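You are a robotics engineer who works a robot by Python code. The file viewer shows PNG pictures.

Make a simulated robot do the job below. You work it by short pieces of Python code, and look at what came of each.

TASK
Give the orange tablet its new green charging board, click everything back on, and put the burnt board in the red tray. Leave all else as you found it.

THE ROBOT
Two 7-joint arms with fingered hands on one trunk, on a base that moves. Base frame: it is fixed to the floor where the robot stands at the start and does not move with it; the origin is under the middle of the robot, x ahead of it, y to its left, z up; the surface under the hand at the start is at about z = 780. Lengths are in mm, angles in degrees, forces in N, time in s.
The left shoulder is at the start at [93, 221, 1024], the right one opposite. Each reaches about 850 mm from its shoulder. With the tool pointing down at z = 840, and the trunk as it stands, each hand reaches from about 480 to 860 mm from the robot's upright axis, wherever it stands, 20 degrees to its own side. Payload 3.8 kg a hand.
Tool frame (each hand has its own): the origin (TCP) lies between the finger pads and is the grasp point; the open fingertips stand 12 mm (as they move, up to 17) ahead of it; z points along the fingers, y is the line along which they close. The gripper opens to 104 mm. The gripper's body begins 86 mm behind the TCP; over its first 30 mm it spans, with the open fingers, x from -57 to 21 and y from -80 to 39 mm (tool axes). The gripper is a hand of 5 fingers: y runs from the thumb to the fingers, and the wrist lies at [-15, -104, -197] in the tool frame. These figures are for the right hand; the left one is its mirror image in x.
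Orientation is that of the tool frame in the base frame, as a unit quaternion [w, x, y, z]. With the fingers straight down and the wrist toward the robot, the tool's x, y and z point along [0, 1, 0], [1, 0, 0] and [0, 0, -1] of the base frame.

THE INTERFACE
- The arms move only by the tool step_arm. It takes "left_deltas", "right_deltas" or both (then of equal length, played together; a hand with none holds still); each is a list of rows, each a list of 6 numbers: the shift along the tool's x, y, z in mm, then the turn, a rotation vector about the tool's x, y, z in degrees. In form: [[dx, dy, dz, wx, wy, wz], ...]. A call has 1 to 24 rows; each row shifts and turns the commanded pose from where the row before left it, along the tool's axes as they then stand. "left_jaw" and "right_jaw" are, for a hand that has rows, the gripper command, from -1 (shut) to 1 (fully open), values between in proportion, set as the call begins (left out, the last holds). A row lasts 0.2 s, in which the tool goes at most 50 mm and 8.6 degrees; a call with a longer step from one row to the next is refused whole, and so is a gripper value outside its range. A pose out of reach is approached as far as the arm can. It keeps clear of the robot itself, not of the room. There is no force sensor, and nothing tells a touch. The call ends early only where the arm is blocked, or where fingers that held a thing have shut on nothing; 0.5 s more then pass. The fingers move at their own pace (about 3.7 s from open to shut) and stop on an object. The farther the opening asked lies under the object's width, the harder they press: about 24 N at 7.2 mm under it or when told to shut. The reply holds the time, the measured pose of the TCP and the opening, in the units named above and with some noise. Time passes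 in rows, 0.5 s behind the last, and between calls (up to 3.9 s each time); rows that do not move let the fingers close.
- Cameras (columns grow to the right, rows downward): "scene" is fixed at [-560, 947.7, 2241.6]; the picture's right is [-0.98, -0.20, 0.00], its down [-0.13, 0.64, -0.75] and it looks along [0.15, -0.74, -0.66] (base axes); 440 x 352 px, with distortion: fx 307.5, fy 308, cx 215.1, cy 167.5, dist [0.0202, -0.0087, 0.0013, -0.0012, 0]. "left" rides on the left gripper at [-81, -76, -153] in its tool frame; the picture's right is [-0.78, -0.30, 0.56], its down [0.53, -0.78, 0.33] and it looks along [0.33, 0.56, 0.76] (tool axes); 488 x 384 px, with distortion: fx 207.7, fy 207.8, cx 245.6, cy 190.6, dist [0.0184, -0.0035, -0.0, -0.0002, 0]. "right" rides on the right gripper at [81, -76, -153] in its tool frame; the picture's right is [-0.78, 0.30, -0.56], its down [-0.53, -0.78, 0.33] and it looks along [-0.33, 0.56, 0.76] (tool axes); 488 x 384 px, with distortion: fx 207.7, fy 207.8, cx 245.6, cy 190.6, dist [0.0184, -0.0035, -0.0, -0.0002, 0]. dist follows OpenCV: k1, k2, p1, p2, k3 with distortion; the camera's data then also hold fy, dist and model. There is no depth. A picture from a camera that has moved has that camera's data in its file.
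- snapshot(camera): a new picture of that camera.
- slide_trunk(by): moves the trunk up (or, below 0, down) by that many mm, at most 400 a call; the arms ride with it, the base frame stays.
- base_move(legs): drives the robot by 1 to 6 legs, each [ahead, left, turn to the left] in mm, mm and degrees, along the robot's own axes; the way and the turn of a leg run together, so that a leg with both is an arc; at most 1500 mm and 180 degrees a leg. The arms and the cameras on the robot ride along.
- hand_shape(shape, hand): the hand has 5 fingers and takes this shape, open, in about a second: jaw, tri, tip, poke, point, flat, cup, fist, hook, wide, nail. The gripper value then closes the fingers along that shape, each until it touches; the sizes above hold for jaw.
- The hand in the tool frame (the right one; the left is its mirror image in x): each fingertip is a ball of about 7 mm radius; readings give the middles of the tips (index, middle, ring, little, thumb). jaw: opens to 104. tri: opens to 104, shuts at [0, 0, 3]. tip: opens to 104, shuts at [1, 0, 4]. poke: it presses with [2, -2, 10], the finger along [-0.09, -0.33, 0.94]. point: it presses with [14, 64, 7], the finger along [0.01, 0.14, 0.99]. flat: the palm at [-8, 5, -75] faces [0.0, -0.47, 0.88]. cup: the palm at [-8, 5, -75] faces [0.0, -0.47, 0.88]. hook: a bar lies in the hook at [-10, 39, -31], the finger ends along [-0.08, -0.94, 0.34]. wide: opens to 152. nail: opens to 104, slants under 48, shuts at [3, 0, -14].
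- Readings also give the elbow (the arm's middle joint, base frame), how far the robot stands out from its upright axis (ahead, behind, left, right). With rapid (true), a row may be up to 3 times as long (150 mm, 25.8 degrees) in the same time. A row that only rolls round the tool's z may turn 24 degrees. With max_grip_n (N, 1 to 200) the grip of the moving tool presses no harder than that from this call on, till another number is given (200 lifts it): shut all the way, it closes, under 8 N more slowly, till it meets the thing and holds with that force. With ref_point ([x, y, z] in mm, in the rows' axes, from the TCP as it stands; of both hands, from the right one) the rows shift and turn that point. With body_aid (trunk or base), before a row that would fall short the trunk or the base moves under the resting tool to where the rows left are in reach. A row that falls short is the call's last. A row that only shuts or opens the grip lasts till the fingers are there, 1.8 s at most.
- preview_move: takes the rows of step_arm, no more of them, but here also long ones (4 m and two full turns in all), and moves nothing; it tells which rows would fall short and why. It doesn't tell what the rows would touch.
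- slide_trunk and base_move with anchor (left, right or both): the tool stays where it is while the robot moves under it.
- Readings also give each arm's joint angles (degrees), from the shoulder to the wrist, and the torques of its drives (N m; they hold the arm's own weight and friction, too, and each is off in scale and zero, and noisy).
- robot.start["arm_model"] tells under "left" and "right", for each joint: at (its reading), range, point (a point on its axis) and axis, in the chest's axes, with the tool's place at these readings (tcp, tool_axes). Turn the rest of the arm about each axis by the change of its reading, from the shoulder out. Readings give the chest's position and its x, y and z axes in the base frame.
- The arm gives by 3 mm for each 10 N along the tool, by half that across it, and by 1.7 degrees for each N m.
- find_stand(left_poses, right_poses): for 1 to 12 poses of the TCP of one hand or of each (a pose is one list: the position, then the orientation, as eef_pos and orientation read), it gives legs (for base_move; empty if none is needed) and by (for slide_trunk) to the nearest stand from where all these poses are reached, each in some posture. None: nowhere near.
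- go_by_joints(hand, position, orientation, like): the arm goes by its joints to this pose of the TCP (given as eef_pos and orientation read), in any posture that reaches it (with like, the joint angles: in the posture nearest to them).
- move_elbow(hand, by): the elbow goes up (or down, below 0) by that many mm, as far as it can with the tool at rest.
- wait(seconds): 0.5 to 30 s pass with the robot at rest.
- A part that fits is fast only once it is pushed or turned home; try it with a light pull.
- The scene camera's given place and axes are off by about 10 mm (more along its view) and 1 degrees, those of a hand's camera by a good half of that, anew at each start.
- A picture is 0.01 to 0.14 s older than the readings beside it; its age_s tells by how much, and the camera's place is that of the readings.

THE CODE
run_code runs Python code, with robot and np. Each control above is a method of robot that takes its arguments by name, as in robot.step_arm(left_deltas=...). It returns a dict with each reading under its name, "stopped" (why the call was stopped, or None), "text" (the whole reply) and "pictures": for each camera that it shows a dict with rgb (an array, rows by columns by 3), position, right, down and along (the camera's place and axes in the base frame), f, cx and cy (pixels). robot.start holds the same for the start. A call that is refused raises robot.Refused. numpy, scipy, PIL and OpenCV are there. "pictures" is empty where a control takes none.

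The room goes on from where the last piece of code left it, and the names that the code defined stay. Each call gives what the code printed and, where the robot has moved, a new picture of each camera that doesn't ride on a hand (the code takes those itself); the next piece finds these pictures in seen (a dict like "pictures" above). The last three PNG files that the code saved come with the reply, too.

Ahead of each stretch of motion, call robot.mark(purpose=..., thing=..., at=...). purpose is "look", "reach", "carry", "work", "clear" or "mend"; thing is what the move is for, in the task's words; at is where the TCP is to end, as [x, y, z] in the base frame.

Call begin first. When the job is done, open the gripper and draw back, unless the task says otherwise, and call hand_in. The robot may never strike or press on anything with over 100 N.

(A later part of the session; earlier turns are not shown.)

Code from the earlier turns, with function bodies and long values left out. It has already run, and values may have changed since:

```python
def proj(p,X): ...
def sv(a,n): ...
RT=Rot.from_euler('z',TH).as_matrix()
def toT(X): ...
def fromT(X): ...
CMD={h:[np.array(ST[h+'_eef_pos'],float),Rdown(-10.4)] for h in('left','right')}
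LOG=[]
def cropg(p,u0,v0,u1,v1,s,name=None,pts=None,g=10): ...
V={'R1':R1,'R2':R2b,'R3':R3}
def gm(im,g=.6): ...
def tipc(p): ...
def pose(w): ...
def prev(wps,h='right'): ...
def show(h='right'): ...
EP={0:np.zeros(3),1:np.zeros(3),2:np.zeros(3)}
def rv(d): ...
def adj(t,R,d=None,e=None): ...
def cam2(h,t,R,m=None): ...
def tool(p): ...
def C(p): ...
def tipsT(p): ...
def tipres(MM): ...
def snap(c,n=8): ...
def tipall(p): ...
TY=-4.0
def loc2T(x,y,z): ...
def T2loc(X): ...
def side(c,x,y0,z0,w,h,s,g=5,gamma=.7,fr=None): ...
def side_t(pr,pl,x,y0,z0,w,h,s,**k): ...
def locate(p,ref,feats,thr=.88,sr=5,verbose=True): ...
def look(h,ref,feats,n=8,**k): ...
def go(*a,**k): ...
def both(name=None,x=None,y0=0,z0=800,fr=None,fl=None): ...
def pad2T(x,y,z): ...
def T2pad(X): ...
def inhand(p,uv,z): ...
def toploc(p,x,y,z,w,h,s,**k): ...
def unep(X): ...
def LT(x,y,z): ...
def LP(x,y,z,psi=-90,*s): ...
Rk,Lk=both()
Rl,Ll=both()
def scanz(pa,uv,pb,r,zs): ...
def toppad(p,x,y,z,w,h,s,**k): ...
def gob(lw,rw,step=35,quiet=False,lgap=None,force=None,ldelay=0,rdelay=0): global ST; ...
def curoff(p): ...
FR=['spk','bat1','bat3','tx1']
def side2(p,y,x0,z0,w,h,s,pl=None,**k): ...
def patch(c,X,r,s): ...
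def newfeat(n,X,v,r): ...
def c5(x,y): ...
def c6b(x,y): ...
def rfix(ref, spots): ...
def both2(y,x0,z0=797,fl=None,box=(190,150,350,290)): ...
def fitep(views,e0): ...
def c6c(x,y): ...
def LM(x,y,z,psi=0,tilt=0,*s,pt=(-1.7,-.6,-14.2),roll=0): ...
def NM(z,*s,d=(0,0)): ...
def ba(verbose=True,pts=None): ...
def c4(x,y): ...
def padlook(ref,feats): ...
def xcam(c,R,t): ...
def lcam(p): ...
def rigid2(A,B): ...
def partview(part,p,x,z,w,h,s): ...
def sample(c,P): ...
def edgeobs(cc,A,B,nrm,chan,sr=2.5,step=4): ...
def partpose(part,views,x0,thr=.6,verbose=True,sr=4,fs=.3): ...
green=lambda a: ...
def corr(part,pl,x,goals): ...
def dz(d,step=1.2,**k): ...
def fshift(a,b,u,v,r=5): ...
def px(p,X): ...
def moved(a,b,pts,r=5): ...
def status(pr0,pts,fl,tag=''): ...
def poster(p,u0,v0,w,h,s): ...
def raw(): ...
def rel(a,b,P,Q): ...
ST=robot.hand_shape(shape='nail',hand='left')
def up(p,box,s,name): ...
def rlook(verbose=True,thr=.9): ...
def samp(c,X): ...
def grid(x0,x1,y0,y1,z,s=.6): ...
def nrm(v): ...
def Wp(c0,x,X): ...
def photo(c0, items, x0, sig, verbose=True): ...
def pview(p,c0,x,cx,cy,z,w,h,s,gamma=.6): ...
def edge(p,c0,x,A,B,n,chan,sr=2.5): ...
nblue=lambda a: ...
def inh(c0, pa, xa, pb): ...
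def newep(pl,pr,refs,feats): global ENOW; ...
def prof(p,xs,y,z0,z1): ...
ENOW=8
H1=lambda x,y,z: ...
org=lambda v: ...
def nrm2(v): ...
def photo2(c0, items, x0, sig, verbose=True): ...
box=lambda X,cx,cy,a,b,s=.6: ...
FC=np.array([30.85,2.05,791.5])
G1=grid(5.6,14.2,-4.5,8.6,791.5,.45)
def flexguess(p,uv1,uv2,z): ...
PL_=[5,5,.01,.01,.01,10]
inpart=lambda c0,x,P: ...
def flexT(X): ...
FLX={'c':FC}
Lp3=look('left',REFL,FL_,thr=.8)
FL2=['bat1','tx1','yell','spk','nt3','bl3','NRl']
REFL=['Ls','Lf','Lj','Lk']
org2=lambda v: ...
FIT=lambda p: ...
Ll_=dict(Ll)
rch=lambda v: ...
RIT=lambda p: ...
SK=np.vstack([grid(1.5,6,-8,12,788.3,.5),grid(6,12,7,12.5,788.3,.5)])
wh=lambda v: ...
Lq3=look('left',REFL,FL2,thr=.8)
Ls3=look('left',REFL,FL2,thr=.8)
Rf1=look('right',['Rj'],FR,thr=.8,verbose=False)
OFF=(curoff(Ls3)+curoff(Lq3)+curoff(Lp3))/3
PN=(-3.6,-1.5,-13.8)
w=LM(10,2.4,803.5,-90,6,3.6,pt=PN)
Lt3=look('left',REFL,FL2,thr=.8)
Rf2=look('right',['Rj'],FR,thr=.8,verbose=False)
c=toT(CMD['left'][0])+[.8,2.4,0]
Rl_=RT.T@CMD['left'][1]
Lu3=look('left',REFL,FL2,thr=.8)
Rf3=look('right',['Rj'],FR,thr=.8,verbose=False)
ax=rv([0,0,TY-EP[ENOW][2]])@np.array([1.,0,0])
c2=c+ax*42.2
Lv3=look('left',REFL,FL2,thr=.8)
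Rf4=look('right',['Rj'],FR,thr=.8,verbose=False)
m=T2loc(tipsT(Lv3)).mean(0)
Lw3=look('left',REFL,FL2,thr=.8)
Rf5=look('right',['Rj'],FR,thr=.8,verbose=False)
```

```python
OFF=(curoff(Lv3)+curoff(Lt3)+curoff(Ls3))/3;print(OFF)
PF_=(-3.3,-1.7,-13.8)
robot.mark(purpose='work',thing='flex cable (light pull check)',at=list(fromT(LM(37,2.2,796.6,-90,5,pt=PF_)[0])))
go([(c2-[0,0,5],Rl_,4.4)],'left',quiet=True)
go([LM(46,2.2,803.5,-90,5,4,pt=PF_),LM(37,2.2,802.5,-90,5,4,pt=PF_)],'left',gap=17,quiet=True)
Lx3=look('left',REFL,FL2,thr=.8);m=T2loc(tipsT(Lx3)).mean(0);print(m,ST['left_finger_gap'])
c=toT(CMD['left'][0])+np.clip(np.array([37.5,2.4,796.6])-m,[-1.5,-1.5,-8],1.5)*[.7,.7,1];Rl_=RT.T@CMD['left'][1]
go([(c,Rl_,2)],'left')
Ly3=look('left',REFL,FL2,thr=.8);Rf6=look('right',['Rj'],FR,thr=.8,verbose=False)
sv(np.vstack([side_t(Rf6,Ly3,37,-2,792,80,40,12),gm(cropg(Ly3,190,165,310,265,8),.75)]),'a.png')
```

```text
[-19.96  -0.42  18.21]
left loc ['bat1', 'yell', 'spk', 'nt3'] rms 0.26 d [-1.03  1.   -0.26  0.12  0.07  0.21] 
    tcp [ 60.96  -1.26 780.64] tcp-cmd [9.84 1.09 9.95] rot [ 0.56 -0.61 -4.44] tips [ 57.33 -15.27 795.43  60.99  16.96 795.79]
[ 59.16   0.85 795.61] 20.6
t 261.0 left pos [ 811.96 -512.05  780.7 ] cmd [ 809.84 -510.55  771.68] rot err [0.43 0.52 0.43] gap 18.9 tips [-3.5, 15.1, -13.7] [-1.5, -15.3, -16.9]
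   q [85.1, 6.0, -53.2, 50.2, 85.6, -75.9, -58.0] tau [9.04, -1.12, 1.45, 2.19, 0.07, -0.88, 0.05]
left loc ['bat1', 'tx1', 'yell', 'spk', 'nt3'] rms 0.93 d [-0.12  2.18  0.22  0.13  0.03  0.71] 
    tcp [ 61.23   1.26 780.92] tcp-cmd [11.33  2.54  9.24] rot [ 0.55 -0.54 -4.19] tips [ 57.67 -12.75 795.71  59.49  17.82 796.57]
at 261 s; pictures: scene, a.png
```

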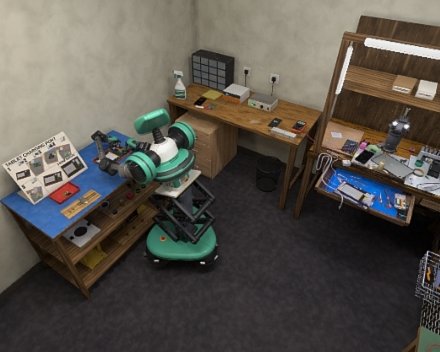

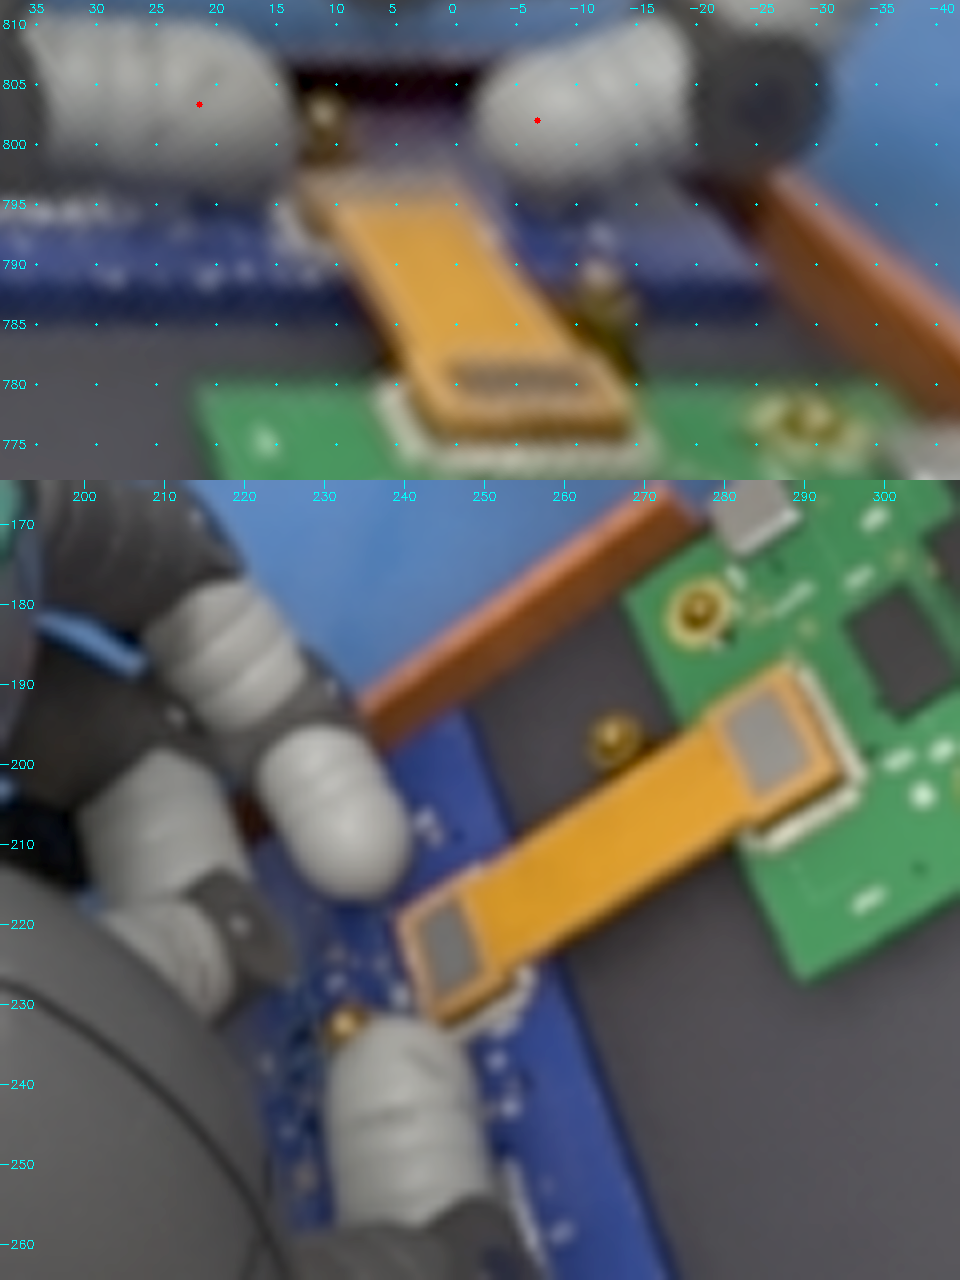

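```python
OFF=np.array([.2,0,.7])
w=LM(37,2.2,802.5,-90,5,8,pt=PF_);c=toT(CMD['left'][0]);print(c,w[0])
assert abs(w[0][2]-788)<2 and abs(w[0][0]-790)<3
robot.mark(purpose='mend',thing='flex cable (light pull check)',at=list(fromT(w[0]-[0,0,6])))
go([(np.r_[c[:2],782],Rl_,4),(np.r_[c[:2],789.5],Rl_,5),w],'left',quiet=True)
Lx3=look('left',REFL,FL2,thr=.8);m=T2loc(tipsT(Lx3)).mean(0);print(m,ST['left_finger_gap'])
assert np.abs(m-[37.5,2.4,802.5]).max()<3
robot.mark(purpose='work',thing='flex cable (light pull check)',at=list(fromT(w[0]-[0,0,6])))
c=toT(CMD['left'][0])+np.clip(np.array([37.5,2.4,796.6])-m,[-1.5,-1.5,-8],1.5)*[.7,.7,1];Rl_=RT.T@CMD['left'][1]
go([(c,Rl_,2)],'left')
Ly3=look('left',REFL,FL2,thr=.8);Rf6=look('right',['Rj'],FR,thr=.8,verbose=False)
sv(np.vstack([side_t(Rf6,Ly3,37,-2,792,80,40,12),gm(cropg(Ly3,190,165,310,265,8),.75)]),'a.png')
```

```text
[ 809.84 -510.55  771.68] [ 790.73 -512.02  788.2 ]
left loc ['bat1', 'yell', 'spk', 'nt3'] rms 0.19 d [-0.78  1.45  0.64  0.01  0.11  0.37] 
    tcp [ 39.45   0.75 788.44] tcp-cmd [8.68 5.02 0.24] rot [ 0.13 -0.03 -4.33] tips [ 35.99 -13.14 803.37  36.89  16.85 802.02]
[ 36.44   1.85 802.7 ] 18.5
t 264.1 left pos [ 792.04 -512.84  783.3 ] cmd [ 791.47 -511.64  782.11] rot err [-0.02  0.03  0.19] gap 18.5 tips [-3.5, 15.1, -13.7] [-2.5, -14.9, -14.9]
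   q [82.9, 10.4, -54.8, 59.9, 86.4, -75.1, -52.6] tau [16.88, -2.2, 6.4, 4.01, 0.55, 0.67, -0.12]
left loc ['bat1', 'yell', 'spk', 'nt3'] rms 0.19 d [-0.85  1.93 -0.46  0.11  0.06  0.33] 
    tcp [ 40.58   0.42 782.84] tcp-cmd [9.04 4.23 0.74] rot [ 0.09  0.01 -4.37] tips [ 37.12 -13.46 797.78  38.04  16.54 796.41]
at 264 s; pictures: scene, a.png
```

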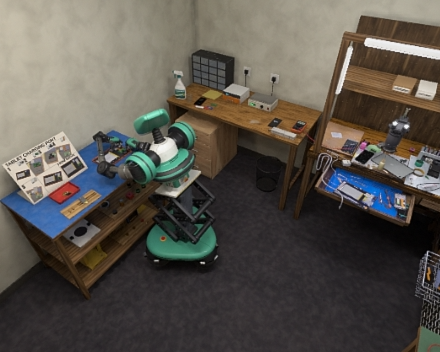

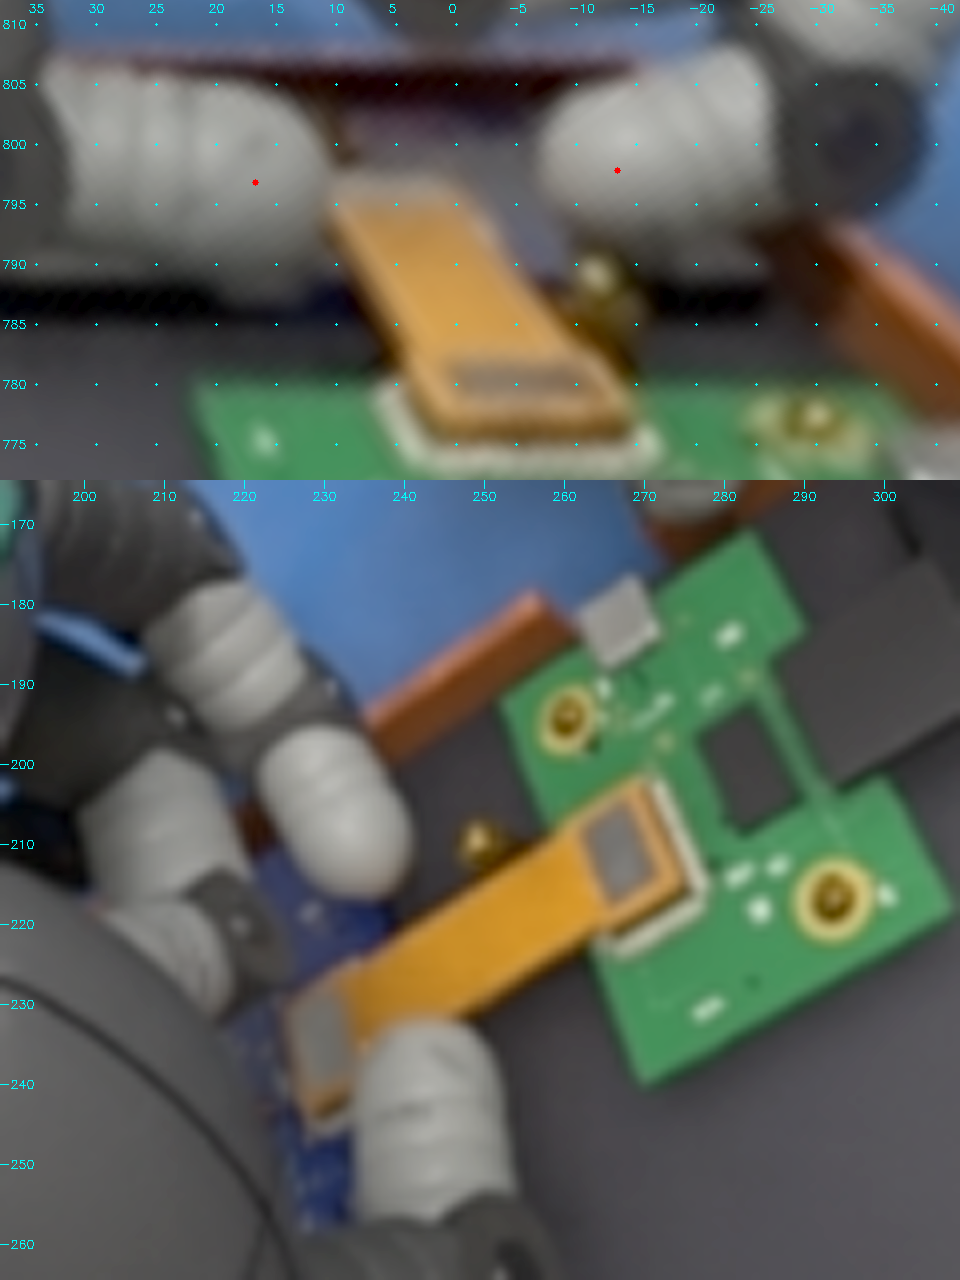

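```python
AY=rv([0,0,TY])@np.array([0,1.,0])
def rel1(a,b,named,r=4):
    c=lcam(a);out=[]
    for n,X in named.items():
        u0,uy,uz=proj(c,[X,np.array(X)+[0,1,0],np.array(X)+[0,0,1]]);M=np.linalg.inv(np.c_[uy-u0,uz-u0])
        s=fshift(a,b,int(round(u0[0])),int(round(u0[1])),r);out.append('%s(%.2f %.2f%s)'%(n,*(M@s[:2]),'' if s[2]>.9 else '?'))
    print('  ',' '.join(out),'tau',ST['left_joint torques'][:4],'z',ST['left_eef_pos'][2],'gap',ST['left_finger_gap'])
NP={'plug':[7,2,791.5],'plugR':[5,-4,790.5],'rib':[24,6,791.5],'thumbJ':[30,35,799],'indexJ':[30,-29,799],'ring1':[-7.8,17.6,787.3],'port':[2,-25,790],'spk':[-43,14,791]}
dz(0,gap=0,force=5,hold=2)
Rf7=look('right',['Rj'],FR,thr=.8,verbose=False);rel1(Rf6,Rf7,NP)
dz(1.5,step=.75,quiet=True)
Rf8=look('right',['Rj'],FR,thr=.8,verbose=False);rel1(Rf7,Rf8,NP)
Lz3=look('left',REFL,FL2,thr=.8)
sv(np.vstack([side(C(p_),20,0,796,64,28,15) for p_ in (Rf6,Rf7,Rf8)]),'a.png')
```

```text
t 265.9 left pos [ 792.03 -513.06  783.4 ] cmd [ 791.47 -511.64  782.11] rot err [0.1  0.01 0.19] gap 6.7 tips [-4.5, 9.4, -12.9] [-2.9, -13.3, -14.7]
   q [83.0, 10.4, -54.8, 59.9, 86.4, -75.1, -52.6] tau [17.42, -1.67, 6.15, 3.94, 0.42, 0.42, -0.1]
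   plug(0.35 0.26) plugR(0.27 0.18) rib(0.12 0.05) thumbJ(-3.58 1.55) indexJ(5.76 0.12?) ring1(0.03 0.35) port(0.01 0.31) spk(0.07 0.26) tau [17.42, -1.67, 6.15, 3.94] z 783.4 gap 6.7
   plug(0.63 -0.34) plugR(0.63 -0.24) rib(0.76 -0.06) thumbJ(0.68 0.10) indexJ(0.21 0.05) ring1(0.03 -0.38) port(0.03 -0.28) spk(0.00 -0.18) tau [16.67, -1.39, 6.4, 4.35] z 783.7 gap 6.6
left loc ['bat1', 'yell', 'spk', 'nt3'] rms 0.17 d [-1.07  2.6  -0.44  0.09  0.04  0.38] 
    tcp [ 39.93   0.81 783.26] tcp-cmd [ 8.42  4.67 -0.35] rot [ 0.19  0.01 -4.32] tips [ 35.47  -7.49 796.9   37.69  14.33 797.27]
at 267 s; pictures: scene, a.png
```

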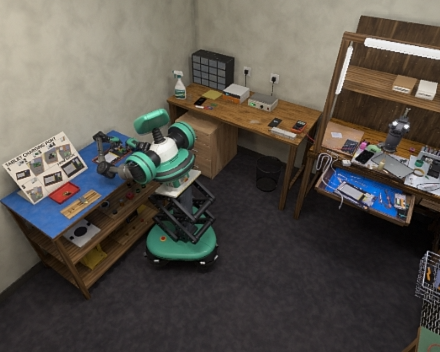

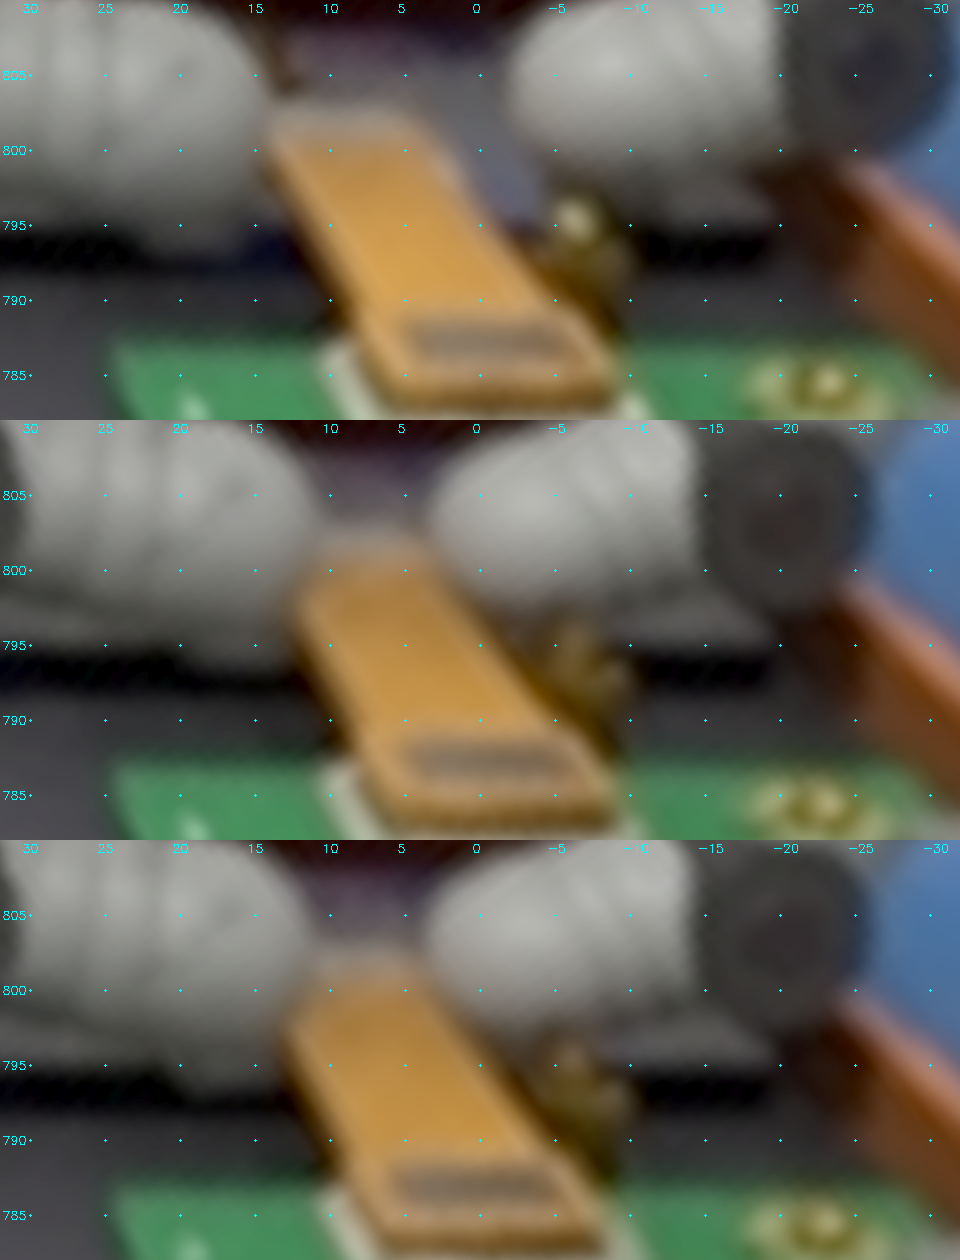

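```python
go([(toT(CMD['left'][0])+[0,-.5,1.5],Rl_)],'left',step=.8,quiet=True)
Rf9=look('right',['Rj'],FR,thr=.8,verbose=False);rel1(Rf7,Rf9,NP);show('left')
La4=look('left',REFL,FL2,thr=.8)
sv(np.vstack([side(C(p_),20,0,794,64,28,15) for p_ in (Rf7,Rf9)]),'a.png')
```

```text
plug(1.41 0.38?) plugR(-0.18 0.14) rib(0.60 1.77) thumbJ(0.36 3.14?) indexJ(0.88 1.43) ring1(-0.12 -0.25) port(0.08 -0.20) spk(-0.11 -0.02) tau [17.22, -1.45, 6.41, 4.22] z 785.0 gap 6.3
t 267.2 left pos [ 791.92 -512.02  785.  ] cmd [ 791.47 -512.14  785.11] rot err [0.1  0.01 0.19] gap 6.3 tips [-4.4, 9.5, -12.8] [-2.2, -12.3, -15.1]
   q [83.2, 10.4, -54.7, 60.0, 86.5, -75.4, -52.4] tau [17.22, -1.45, 6.41, 4.22, 0.57, 0.47, -0.15]
left loc ['bat1', 'yell', 'spk', 'nt3'] rms 0.18 d [-0.67  1.35  0.7   0.02  0.09  0.39] 
    tcp [ 40.63   0.65 785.7 ] tcp-cmd [9.11 4.95 0.59] rot [ 0.12  0.06 -4.32] tips [ 36.28  -7.74 799.27  38.4   14.18 799.7 ]
at 267 s; pictures: scene, a.png
```

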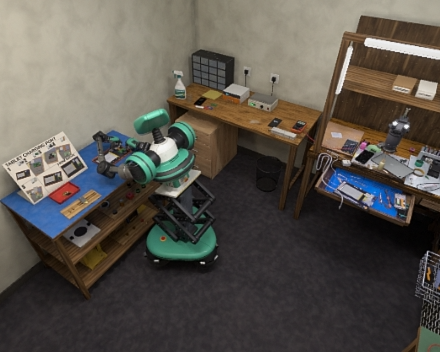

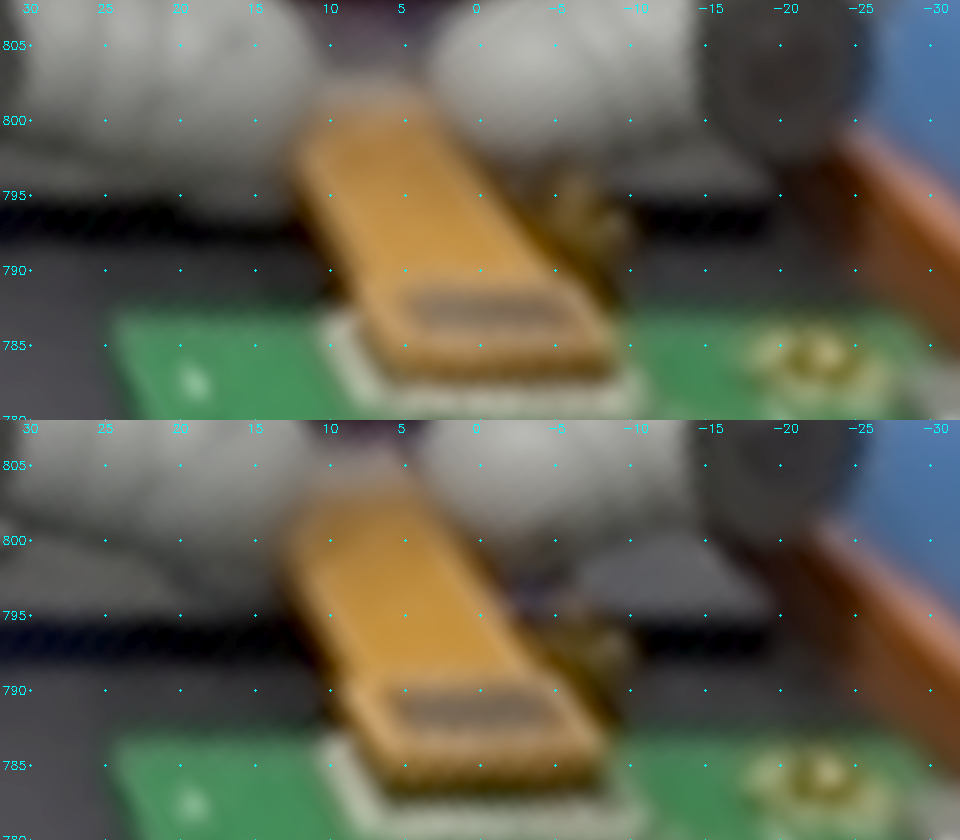

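```python
for n in ('Rk','Rl','Rm','Rp','Rq','Rr','Rt','Ru','Rv','Rw','Rx','Ry','Rz','RA','Re','Rf','Rg','Rh'):
    p_=globals()[n]
    try: print(n,p_['st']['time'],p_['st']['left_finger_gap'],p_['st']['left_eef_pos'][2],p_.get('ep'))
    except Exception as e: print(n,e)
rel1(V['Rj'],Rk,NP);rel1(Rk,Rl,NP)
sv(np.vstack([side(C(p_),20,0,794,64,28,15) for p_ in (Rk,Rl)]),'a.png')
sv(np.vstack([np.hstack([gm(cropg(globals()[n],150,160,250,240,5),.75) for n in r_]) for r_ in (('Rs','Ru'),('Rv','Rw'),('Rx','Ry'))]),'b.png')
```

```text
Rk 60.3 19.4 792.1 3
Rl 62.7 6.6 782.2 3
Rm 64.4 6.5 794.2 3
Rp 79.9 42.0 790.5 4
Rq 82.0 38.4 782.9 4
Rr 84.1 37.4 797.9 4
Rt 91.2 47.4 812.3 4
Ru 86.6 37.4 780.2 4
Rv 86.6 37.4 780.2 4
Rw 86.6 37.4 780.2 5
Rx 86.6 37.4 780.2 5
Ry 86.6 37.4 780.2 5
Rz 86.6 37.4 780.2 5
RA 108.7 29.8 811.9 5
Re 41.7 41.7 844.7 2
Rf 43.4 41.5 792.1 2
Rg 46.3 25.1 784.4 2
Rh 48.1 24.1 795.0 3
   plug(0.22 -0.01) plugR(0.40 -0.05) rib(0.42 0.17) thumbJ(2.36 0.14?) indexJ(-8.36 -8.72) ring1(0.40 -0.03) port(0.46 0.07) spk(0.33 -0.08) tau [17.22, -1.45, 6.41, 4.22] z 785.0 gap 6.3
   plug(0.09 -0.13) plugR(0.04 -0.14) rib(-0.02 -0.63) thumbJ(0.24 -5.65?) indexJ(-1.68 -3.15?) ring1(0.09 -0.15) port(0.12 -0.11) spk(0.07 -0.13) tau [17.22, -1.45, 6.41, 4.22] z 785.0 gap 6.3
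at 267 s; pictures: a.png, b.png
```

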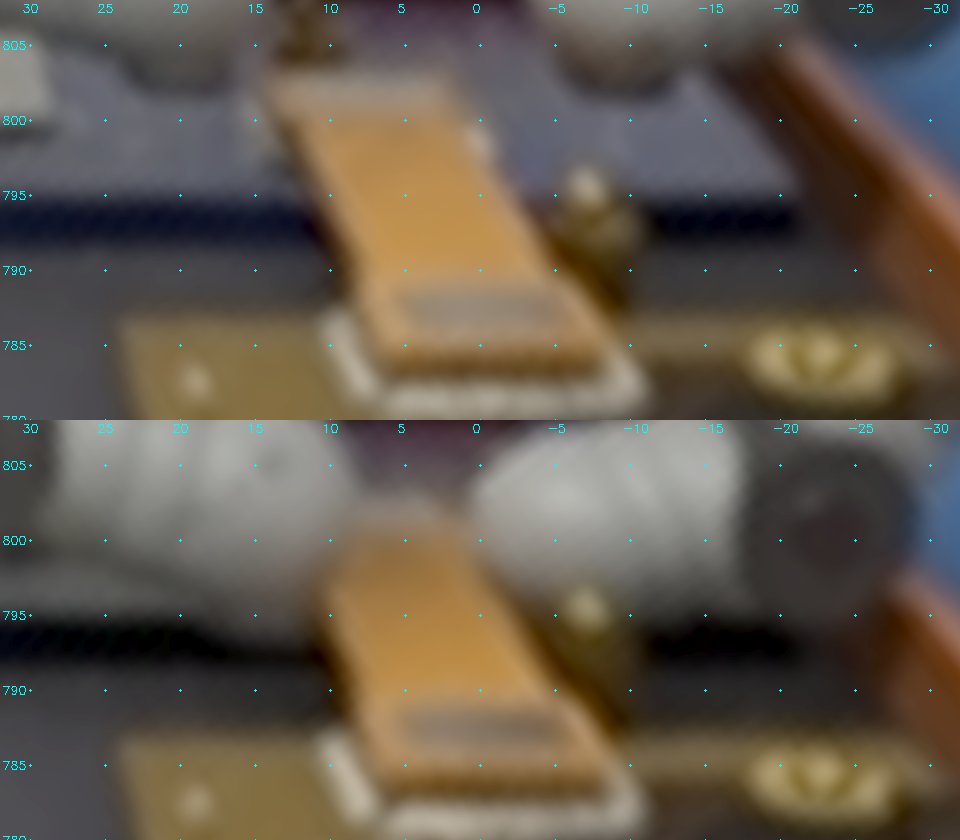

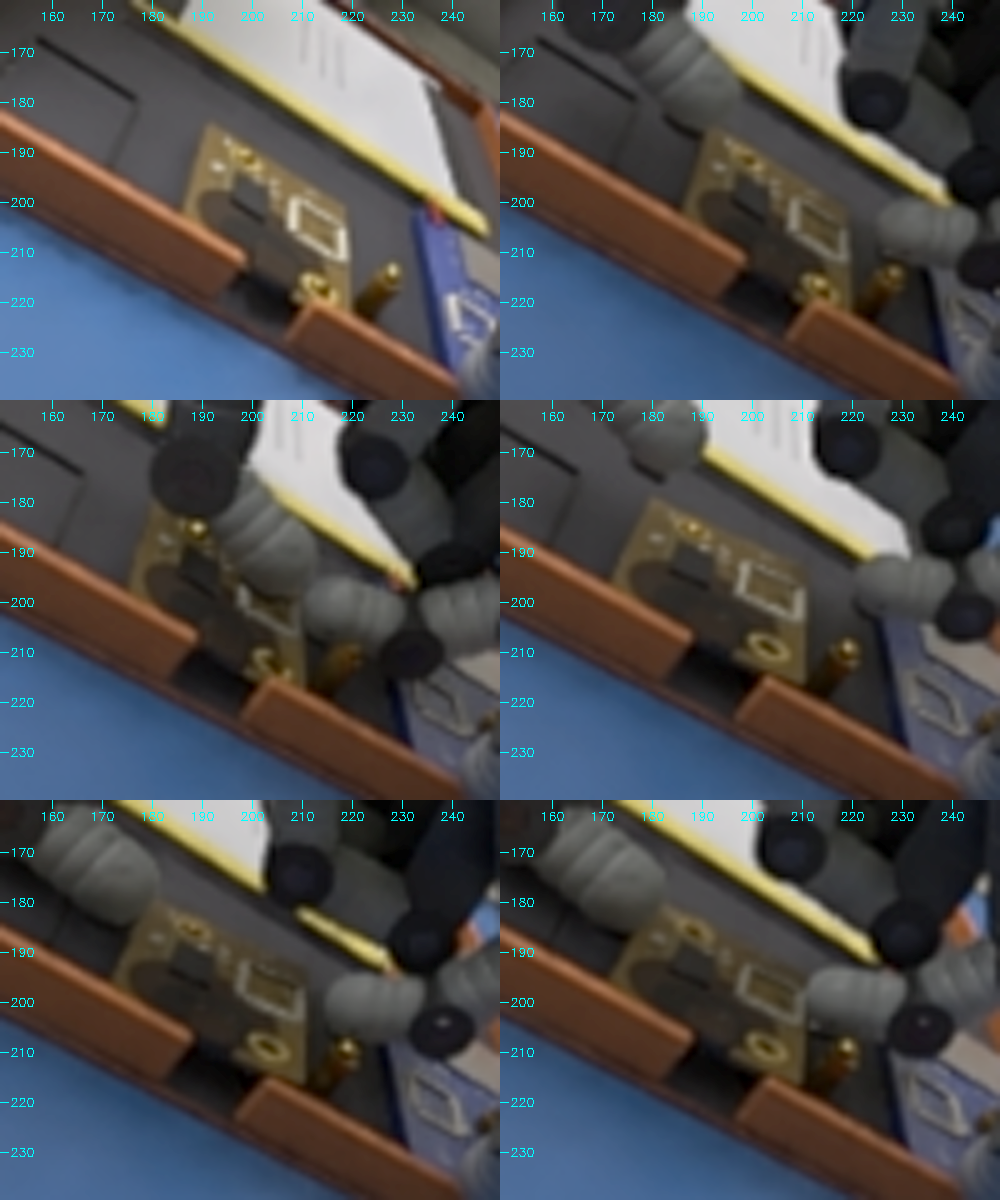

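```python
def rel2(a,b,named,base,r=4):
    c=lcam(a);D={}
    for n,X in {**named,**base}.items():
        u0,uy,uz=proj(c,[X,np.array(X)+[0,1,0],np.array(X)+[0,0,1]]);M=np.linalg.inv(np.c_[uy-u0,uz-u0])
        s=fshift(a,b,int(round(u0[0])),int(round(u0[1])),r);D[n]=(M@s[:2],s[2])
    b0=np.median([D[n][0] for n in base if D[n][1]>.9],0)
    return ' '.join('%s(%5.2f %5.2f%s)'%(n,*(D[n][0]-b0),' ' if D[n][1]>.9 else '?') for n in D)
NQ={'plL':[5,7,791.3],'plR':[5,-3,791.3],'sock':[3.5,11,787.5],'bL':[17,24,787.3],'bNL':[-18,24,787],'port':[2,-25,790]};NB_={'spk':[-43,14,791],'spk2':[-43,-3,791],'rim':[10,-34,790]}
for n in ('Re7','Re8','Re9','Rf0','Rf1','Rf2','Rf3','Rf4','Rf5','Rf6','Rf7','Rf8','Rf9'):
    print(n,rel2(Rf1,globals()[n],NQ,NB_))
print('left views')
for n in ('Lr3','Ls3','Lv3','Lw3','Lx3','Ly3','Lz3'):
    p_=globals()[n]
    a=photo2([9.9,2,791.5],[(rch(samp(lcam(Ll_),G1)),p_,G1,rch)],np.zeros(6),[5,5,.01,.01,.01,.01],False)
    b=photo2([9.9,2.1,788.3],[(samp(lcam(Ll_),SK)[:,2],p_,SK,lambda v:v[:,2])],np.zeros(6),[5,5,.01,.01,.01,.01],False)
    NT=grid(6,16,-38,-29,789.5);c_=photo2([9.9,2.1,788.3],[(rch(samp(lcam(Ll_),NT)),p_,NT,rch)],np.zeros(6),[5,5,.01,.01,.01,.01],False)
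    print(n,'plug',a[:2]-c_[:2],'socket',b[:2]-c_[:2],'notch',c_[:2])
```

```text
Re7 plL(-0.67  1.56?) plR(-2.04  3.23?) sock(-0.40 -0.58?) bL( 0.60 -0.11 ) bNL( 0.49 -0.04 ) port(-0.00  0.11 ) spk( 0.12 -0.01 ) spk2(-0.05  0.00 ) rim( 0.00  0.16 )
Re8 plL( 0.08  0.13?) plR(-0.56  0.31 ) sock( 0.35 -0.10?) bL( 0.75 -0.04 ) bNL( 0.69 -0.12 ) port( 0.16  0.16 ) spk( 0.22  0.00 ) spk2( 0.00  0.00 ) rim(-0.03 -0.02 )
Re9 plL( 0.09  0.06?) plR( 0.12  0.11 ) sock( 0.18 -0.03 ) bL( 0.34 -0.11 ) bNL( 0.25  0.08 ) port(-0.03 -0.00 ) spk( 0.14 -0.02 ) spk2( 0.00  0.00 ) rim(-0.07  0.09 )
Rf0 plL(-0.04  0.04 ) plR(-0.10  0.02 ) sock( 0.05 -0.01 ) bL( 0.02 -0.22 ) bNL( 0.03 -0.11 ) port(-0.24 -0.10 ) spk(-0.04 -0.02 ) spk2( 0.00  0.00 ) rim( 0.10  0.09 )
Rf1 plL(-0.01 -0.01 ) plR( 0.00  0.00 ) sock( 0.00  0.00 ) bL( 0.00  0.00 ) bNL( 0.00  0.00 ) port( 0.00  0.00 ) spk( 0.00  0.00 ) spk2( 0.00  0.00 ) rim( 0.00  0.00 )
Rf2 plL(-3.48 -0.07?) plR( 0.22  0.04 ) sock(  nan   nan?) bL( 0.15  0.04 ) bNL(-0.06 -0.04 ) port( 0.18  0.08 ) spk(-0.08  0.01 ) spk2( 0.08 -0.01 ) rim(-0.61  0.30?)
Rf3 plL(-0.92  3.02?) plR(-3.52 -5.29?) sock(  nan   nan?) bL(-1.52 -3.76 ) bNL( 0.01 -0.03 ) port(-0.10 -0.25 ) spk(-0.13  0.00 ) spk2( 0.13 -0.00 ) rim(-0.77 -0.03?)
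Rf4 plL( 0.12  0.01?) plR( 0.08  0.04 ) sock( 0.00 -0.02 ) bL(-0.02 -0.03 ) bNL( 0.01 -0.00 ) port( 0.10  0.12 ) spk( 0.00 -0.02 ) spk2( 0.00  0.00 ) rim(-0.05  0.13 )
Rf5 plL(-0.25  0.06?) plR(-0.05  0.12 ) sock(-0.12 -0.03 ) bL(-0.26 -0.19 ) bNL(-0.05 -0.04 ) port( 0.08  0.01 ) spk(-0.17 -0.06 ) spk2( 0.00  0.00 ) rim( 0.14  0.12 )
Rf6 plL( 0.05 -0.04 ) plR(-0.03  0.11 ) sock(-0.02 -0.13 ) bL( 0.04 -0.20 ) bNL( 0.06 -0.02 ) port( 0.08 -0.06 ) spk(-0.05 -0.04 ) spk2( 0.02  0.00 ) rim( 0.00  0.00 )
Rf7 plL( 0.11  0.00 ) plR( 0.15  0.09 ) sock( 0.03  0.01 ) bL(-0.03 -0.26 ) bNL(-0.03  0.02 ) port( 0.01  0.01 ) spk(-0.04  0.00 ) spk2( 0.01 -0.02 ) rim( 0.00  0.06 )
Rf8 plL( 0.21 -0.15?) plR( 0.73 -0.05 ) sock( 0.07 -0.22 ) bL( 0.05 -0.37 ) bNL( 0.10 -0.25 ) port( 0.05 -0.16 ) spk( 0.00 -0.02 ) spk2( 0.02  0.00 ) rim(-0.02  0.06 )
Rf9 plL( 0.30  0.23?) plR( 0.06  0.43 ) sock( 0.12 -0.27?) bL( 0.02 -0.43 ) bNL(-0.02 -0.43 ) port( 0.16 -0.15 ) spk(-0.04 -0.02 ) spk2( 0.06  0.00 ) rim( 0.00  0.03 )
left views
Lr3 plug [ 0.29 -0.03] socket [0.28 0.5 ] notch [-0.31 -0.4 ]
Ls3 plug [0.09 0.32] socket [0.41 0.38] notch [-0.43 -0.35]
Lv3 plug [-0.13  0.53] socket [0.23 0.66] notch [ 0.14 -0.47]
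Lw3 plug [0.15 0.05] socket [0.31 0.28] notch [-0.36 -0.35]
Lx3 plug [0.13 0.06] socket [0.5  0.11] notch [-0.59 -0.03]
Ly3 plug [0.15 0.05] socket [0.54 0.1 ] notch [-0.53 -0.13]
Lz3 plug [-0.37  1.11] socket [0.14 0.38] notch [-0.4  -0.21]
at 267 s; pictures: none, as the robot has not moved
```

```python
for l in LOG[-16:]: print(round(l[3]['time'],1),toT(l[1]),l[3]['left_eef_pos'][2],l[3]['left_finger_gap'],l[3]['left_joint torques'])
robot.mark(purpose='mend',thing='flex cable',at=list(CMD['left'][0]+[0,0,18]))
dz(18,step=5,force=8)
Lb4=look('left',REFL,FL2,thr=.85);Rg0=look('right',['Rj'],FR,thr=.8,verbose=False)
XREF=np.array([.13,.8,-.08,0,0,1.7])
x=photo2(FC,FIT(Lb4),XREF+[0,0,19.5,0,0,0],PL_)
x=photo2(FC,FIT(Lb4)+RIT(Rg0),x,[5,5,3,.01,.01,10]);print(x-XREF)
sv(np.hstack([pview(Lb4,FC,x,31,2,791.4,40,64,10,.8),pview(Ll_,FC,XREF,31,2,791.4,40,64,10,.8),pview(Rg0,FC,x,31,2,791.4,40,64,10,.8)]),'b.png')
sv(np.vstack([side(C(Rg0),5,3,806,60,50,16),gm(cropg(Lb4,190,165,310,265,8),.75)]),'a.png')
```

```text
245.1 [ 791.15 -514.07  781.52] 783.9 5.5 [16.03, -2.54, 5.54, 4.48, 0.69, 0.76, -0.08]
245.8 [ 791.09 -513.77  781.47] 783.7 5.5 [16.78, -3.61, 5.3, 4.32, 0.81, 0.65, -0.03]
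247.7 [ 791.09 -513.77  781.47] 781.4 18.5 [17.66, -1.5, 5.89, 4.44, 0.65, 0.48, -0.07]
248.8 [ 791.09 -513.77  790.97] 792.0 17.5 [17.7, -2.46, 5.79, 4.48, 0.66, 0.46, -0.07]
250.8 [ 763.05 -513.68  790.86] 792.1 4.1 [16.44, -1.5, 6.83, 3.74, 0.56, 0.56, -0.13]
253.1 [ 763.85 -511.28  772.86] 782.9 0.0 [8.73, -0.26, 0.99, 1.02, -0.92, -0.51, -0.26]
255.3 [ 806.04 -510.9   788.86] 789.2 0.0 [18.19, -1.31, 6.14, 4.57, 0.66, 0.48, -0.08]
257.2 [ 806.47 -512.32  772.86] 782.8 0.4 [9.22, -1.21, 0.51, 1.31, -0.61, -1.03, -0.16]
258.2 [ 806.47 -512.32  785.86] 786.2 0.0 [17.61, -1.45, 5.79, 4.53, 0.64, 0.54, -0.06]
260.3 [ 810.89 -511.6   770.69] 780.9 20.6 [9.73, -0.33, 1.16, 1.2, -0.42, -0.45, -0.2]
261.0 [ 809.84 -510.55  771.68] 780.7 18.9 [9.04, -1.12, 1.45, 2.19, 0.07, -0.88, 0.05]
263.0 [ 790.73 -512.02  788.2 ] 787.8 18.5 [17.05, -2.18, 6.54, 3.78, 0.69, 0.47, -0.09]
264.1 [ 791.47 -511.64  782.11] 783.3 18.5 [16.88, -2.2, 6.4, 4.01, 0.55, 0.67, -0.12]
265.9 [ 791.47 -511.64  782.11] 783.4 6.7 [17.42, -1.67, 6.15, 3.94, 0.42, 0.42, -0.1]
266.6 [ 791.47 -511.64  783.61] 783.7 6.6 [16.67, -1.39, 6.4, 4.35, 0.72, 0.09, -0.04]
267.2 [ 791.47 -512.14  785.11] 785.0 6.3 [17.22, -1.45, 6.41, 4.22, 0.57, 0.47, -0.15]
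t 268.4 left pos [ 792.61 -511.84  803.2 ] cmd [ 791.47 -512.14  803.11] rot err [-0.02  0.03  0.19] gap 5.7 tips [-2.5, 9.4, -13.1] [-2.8, -14.1, -15.7]
   q [84.7, 10.2, -54.0, 60.1, 86.7, -76.8, -51.3] tau [17.51, -2.17, 6.37, 4.2, 0.62, 0.57, -0.1]
left loc ['bat1', 'tx1', 'yell', 'spk', 'nt3'] rms 0.35 d [-0.05  1.12  0.96  0.22  0.09  0.52] 
    tcp [ 41.94   0.58 804.16] tcp-cmd [10.41  4.8   1.05] rot [ 0.21  0.03 -4.18] tips [ 39.5   -7.7  818.    39.06  15.93 818.63]
offset [ 2.01  0.81 19.42] rot [-0.   -0.    3.38] ncc [0.871, 0.963, 0.783] sd [0.05 0.05 0.01 0.01 0.01 0.18]
offset [ 2.26  0.53 18.89] rot [-0.   -0.01  3.57] ncc [0.867, 0.962, 0.772, 0.872, 0.908] sd [0.06 0.05 0.05 0.01 0.01 0.16]
[ 2.13 -0.27 18.97 -0.   -0.01  1.87]
at 268 s; pictures: scene, b.png, a.png
```

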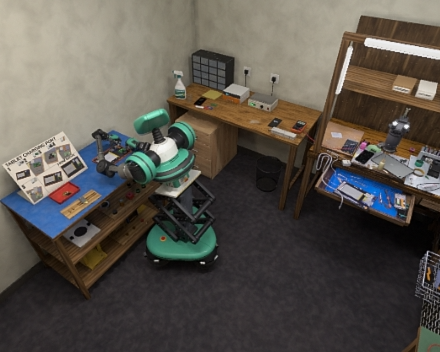

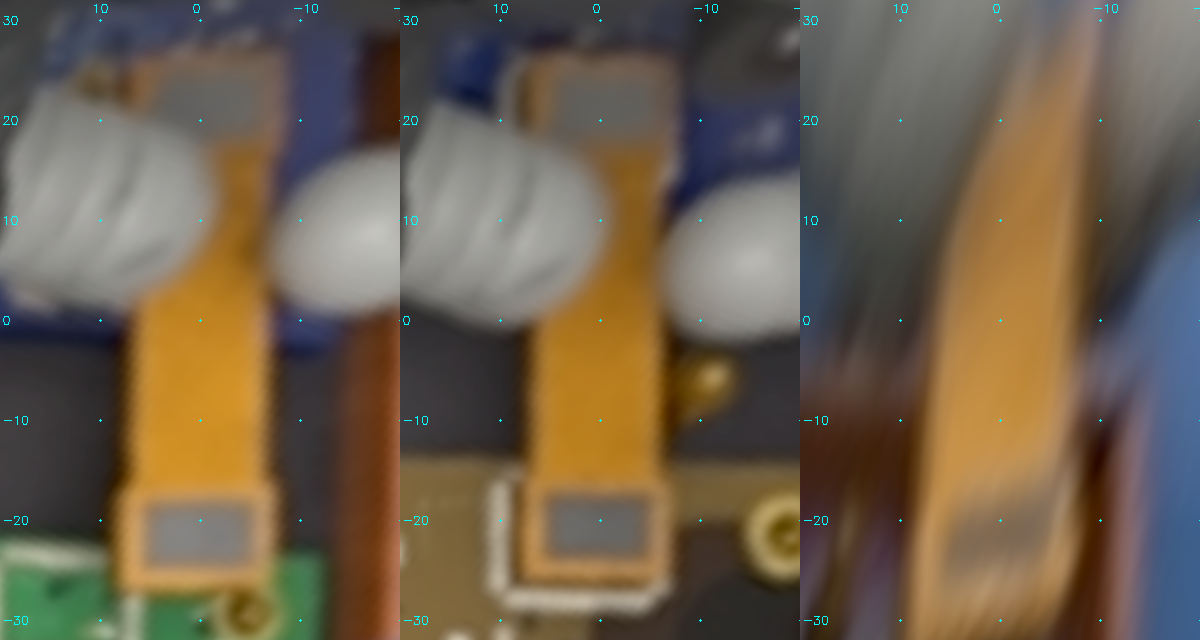

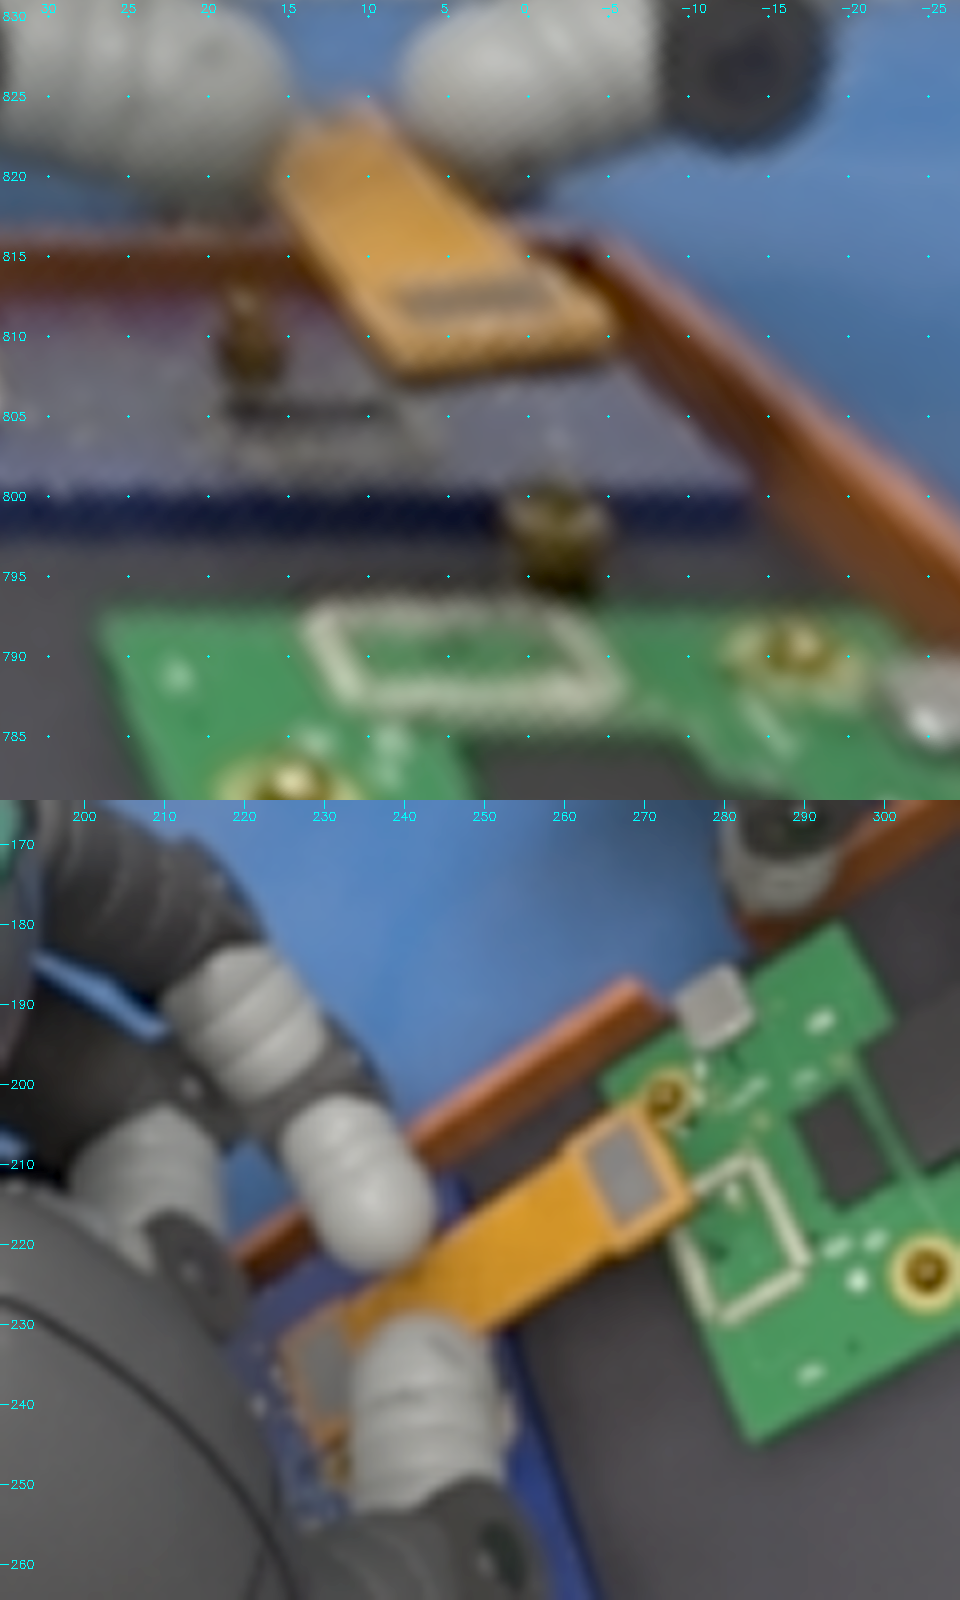

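```python
xe=np.array([1.9,-.3,19.0,-6,-.7,1.3]);Lp3e=Lb4
robot.mark(purpose='carry',thing='flex cable',at=list(fromT(LT(40,1,784))))
go(corr(FLX,Lb4,xe,[(0.1,0.1,7,0,0,0,4),(0.1,0.1,3.4,0,0,0,1.8)]),'left')
def flexlook(x0,pics=True):
    pl=look('left',REFL,FL2,thr=.85,verbose=False);pr=look('right',['Rj'],FR,thr=.8,verbose=False)
    x=photo2(FC,FIT(pl),XREF+x0,PL_,False);x=photo2(FC,FIT(pl)+RIT(pr),x,[5,5,3,.01,.01,10]);print('  vs seat',x-XREF,'tips',T2loc(tipsT(pl)).ravel(),'d',pl['d'])
    if pics:
        sv(np.hstack([toploc(pl,31,2,791.5+x[2],40,64,10,gamma=.8),toploc(Ll_,31,2,791.5,40,64,10,gamma=.8),toploc(pr,31,2,791.5+x[2],40,64,10,gamma=.8)]),'b.png')
        sv(np.vstack([side(C(pr),5,3,797,50,26,16),side(C(Rf1),5,3,797,50,26,16)]),'a.png')
    return pl,pr,x-XREF
Lc4,Rg1,x=flexlook([0,0,3.4,0,0,0]);print(inh(FC,Lb4,xe,Lc4))
```

```text
t 269.9 left pos [ 790.89 -512.66  787.4 ] cmd [ 789.56 -511.29  787.3 ] rot err [-0.05  0.22  0.06] gap 5.7 tips [-2.5, 9.4, -13.1] [-2.8, -14.1, -15.7]
   q [86.5, 7.4, -57.0, 56.4, 84.2, -79.1, -51.3] tau [17.65, -2.54, 6.35, 3.9, 0.54, 0.58, -0.13]
offset [-0.15 -0.16  2.72] rot [ 0.   -0.01  2.33] ncc [0.864, 0.956, 0.75, 0.924, 0.944] sd [0.06 0.06 0.06 0.01 0.01 0.16]
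  vs seat [-0.28 -0.96  2.8   0.   -0.01  0.63] tips [ 36.91  -9.18 801.    36.95  14.26 804.13] d [-0.86  1.81  0.69  0.34  0.04  0.57]
[-0.55 -0.91  3.11  0.08 -0.19  0.16]
at 270 s; pictures: scene, b.png, a.png
```

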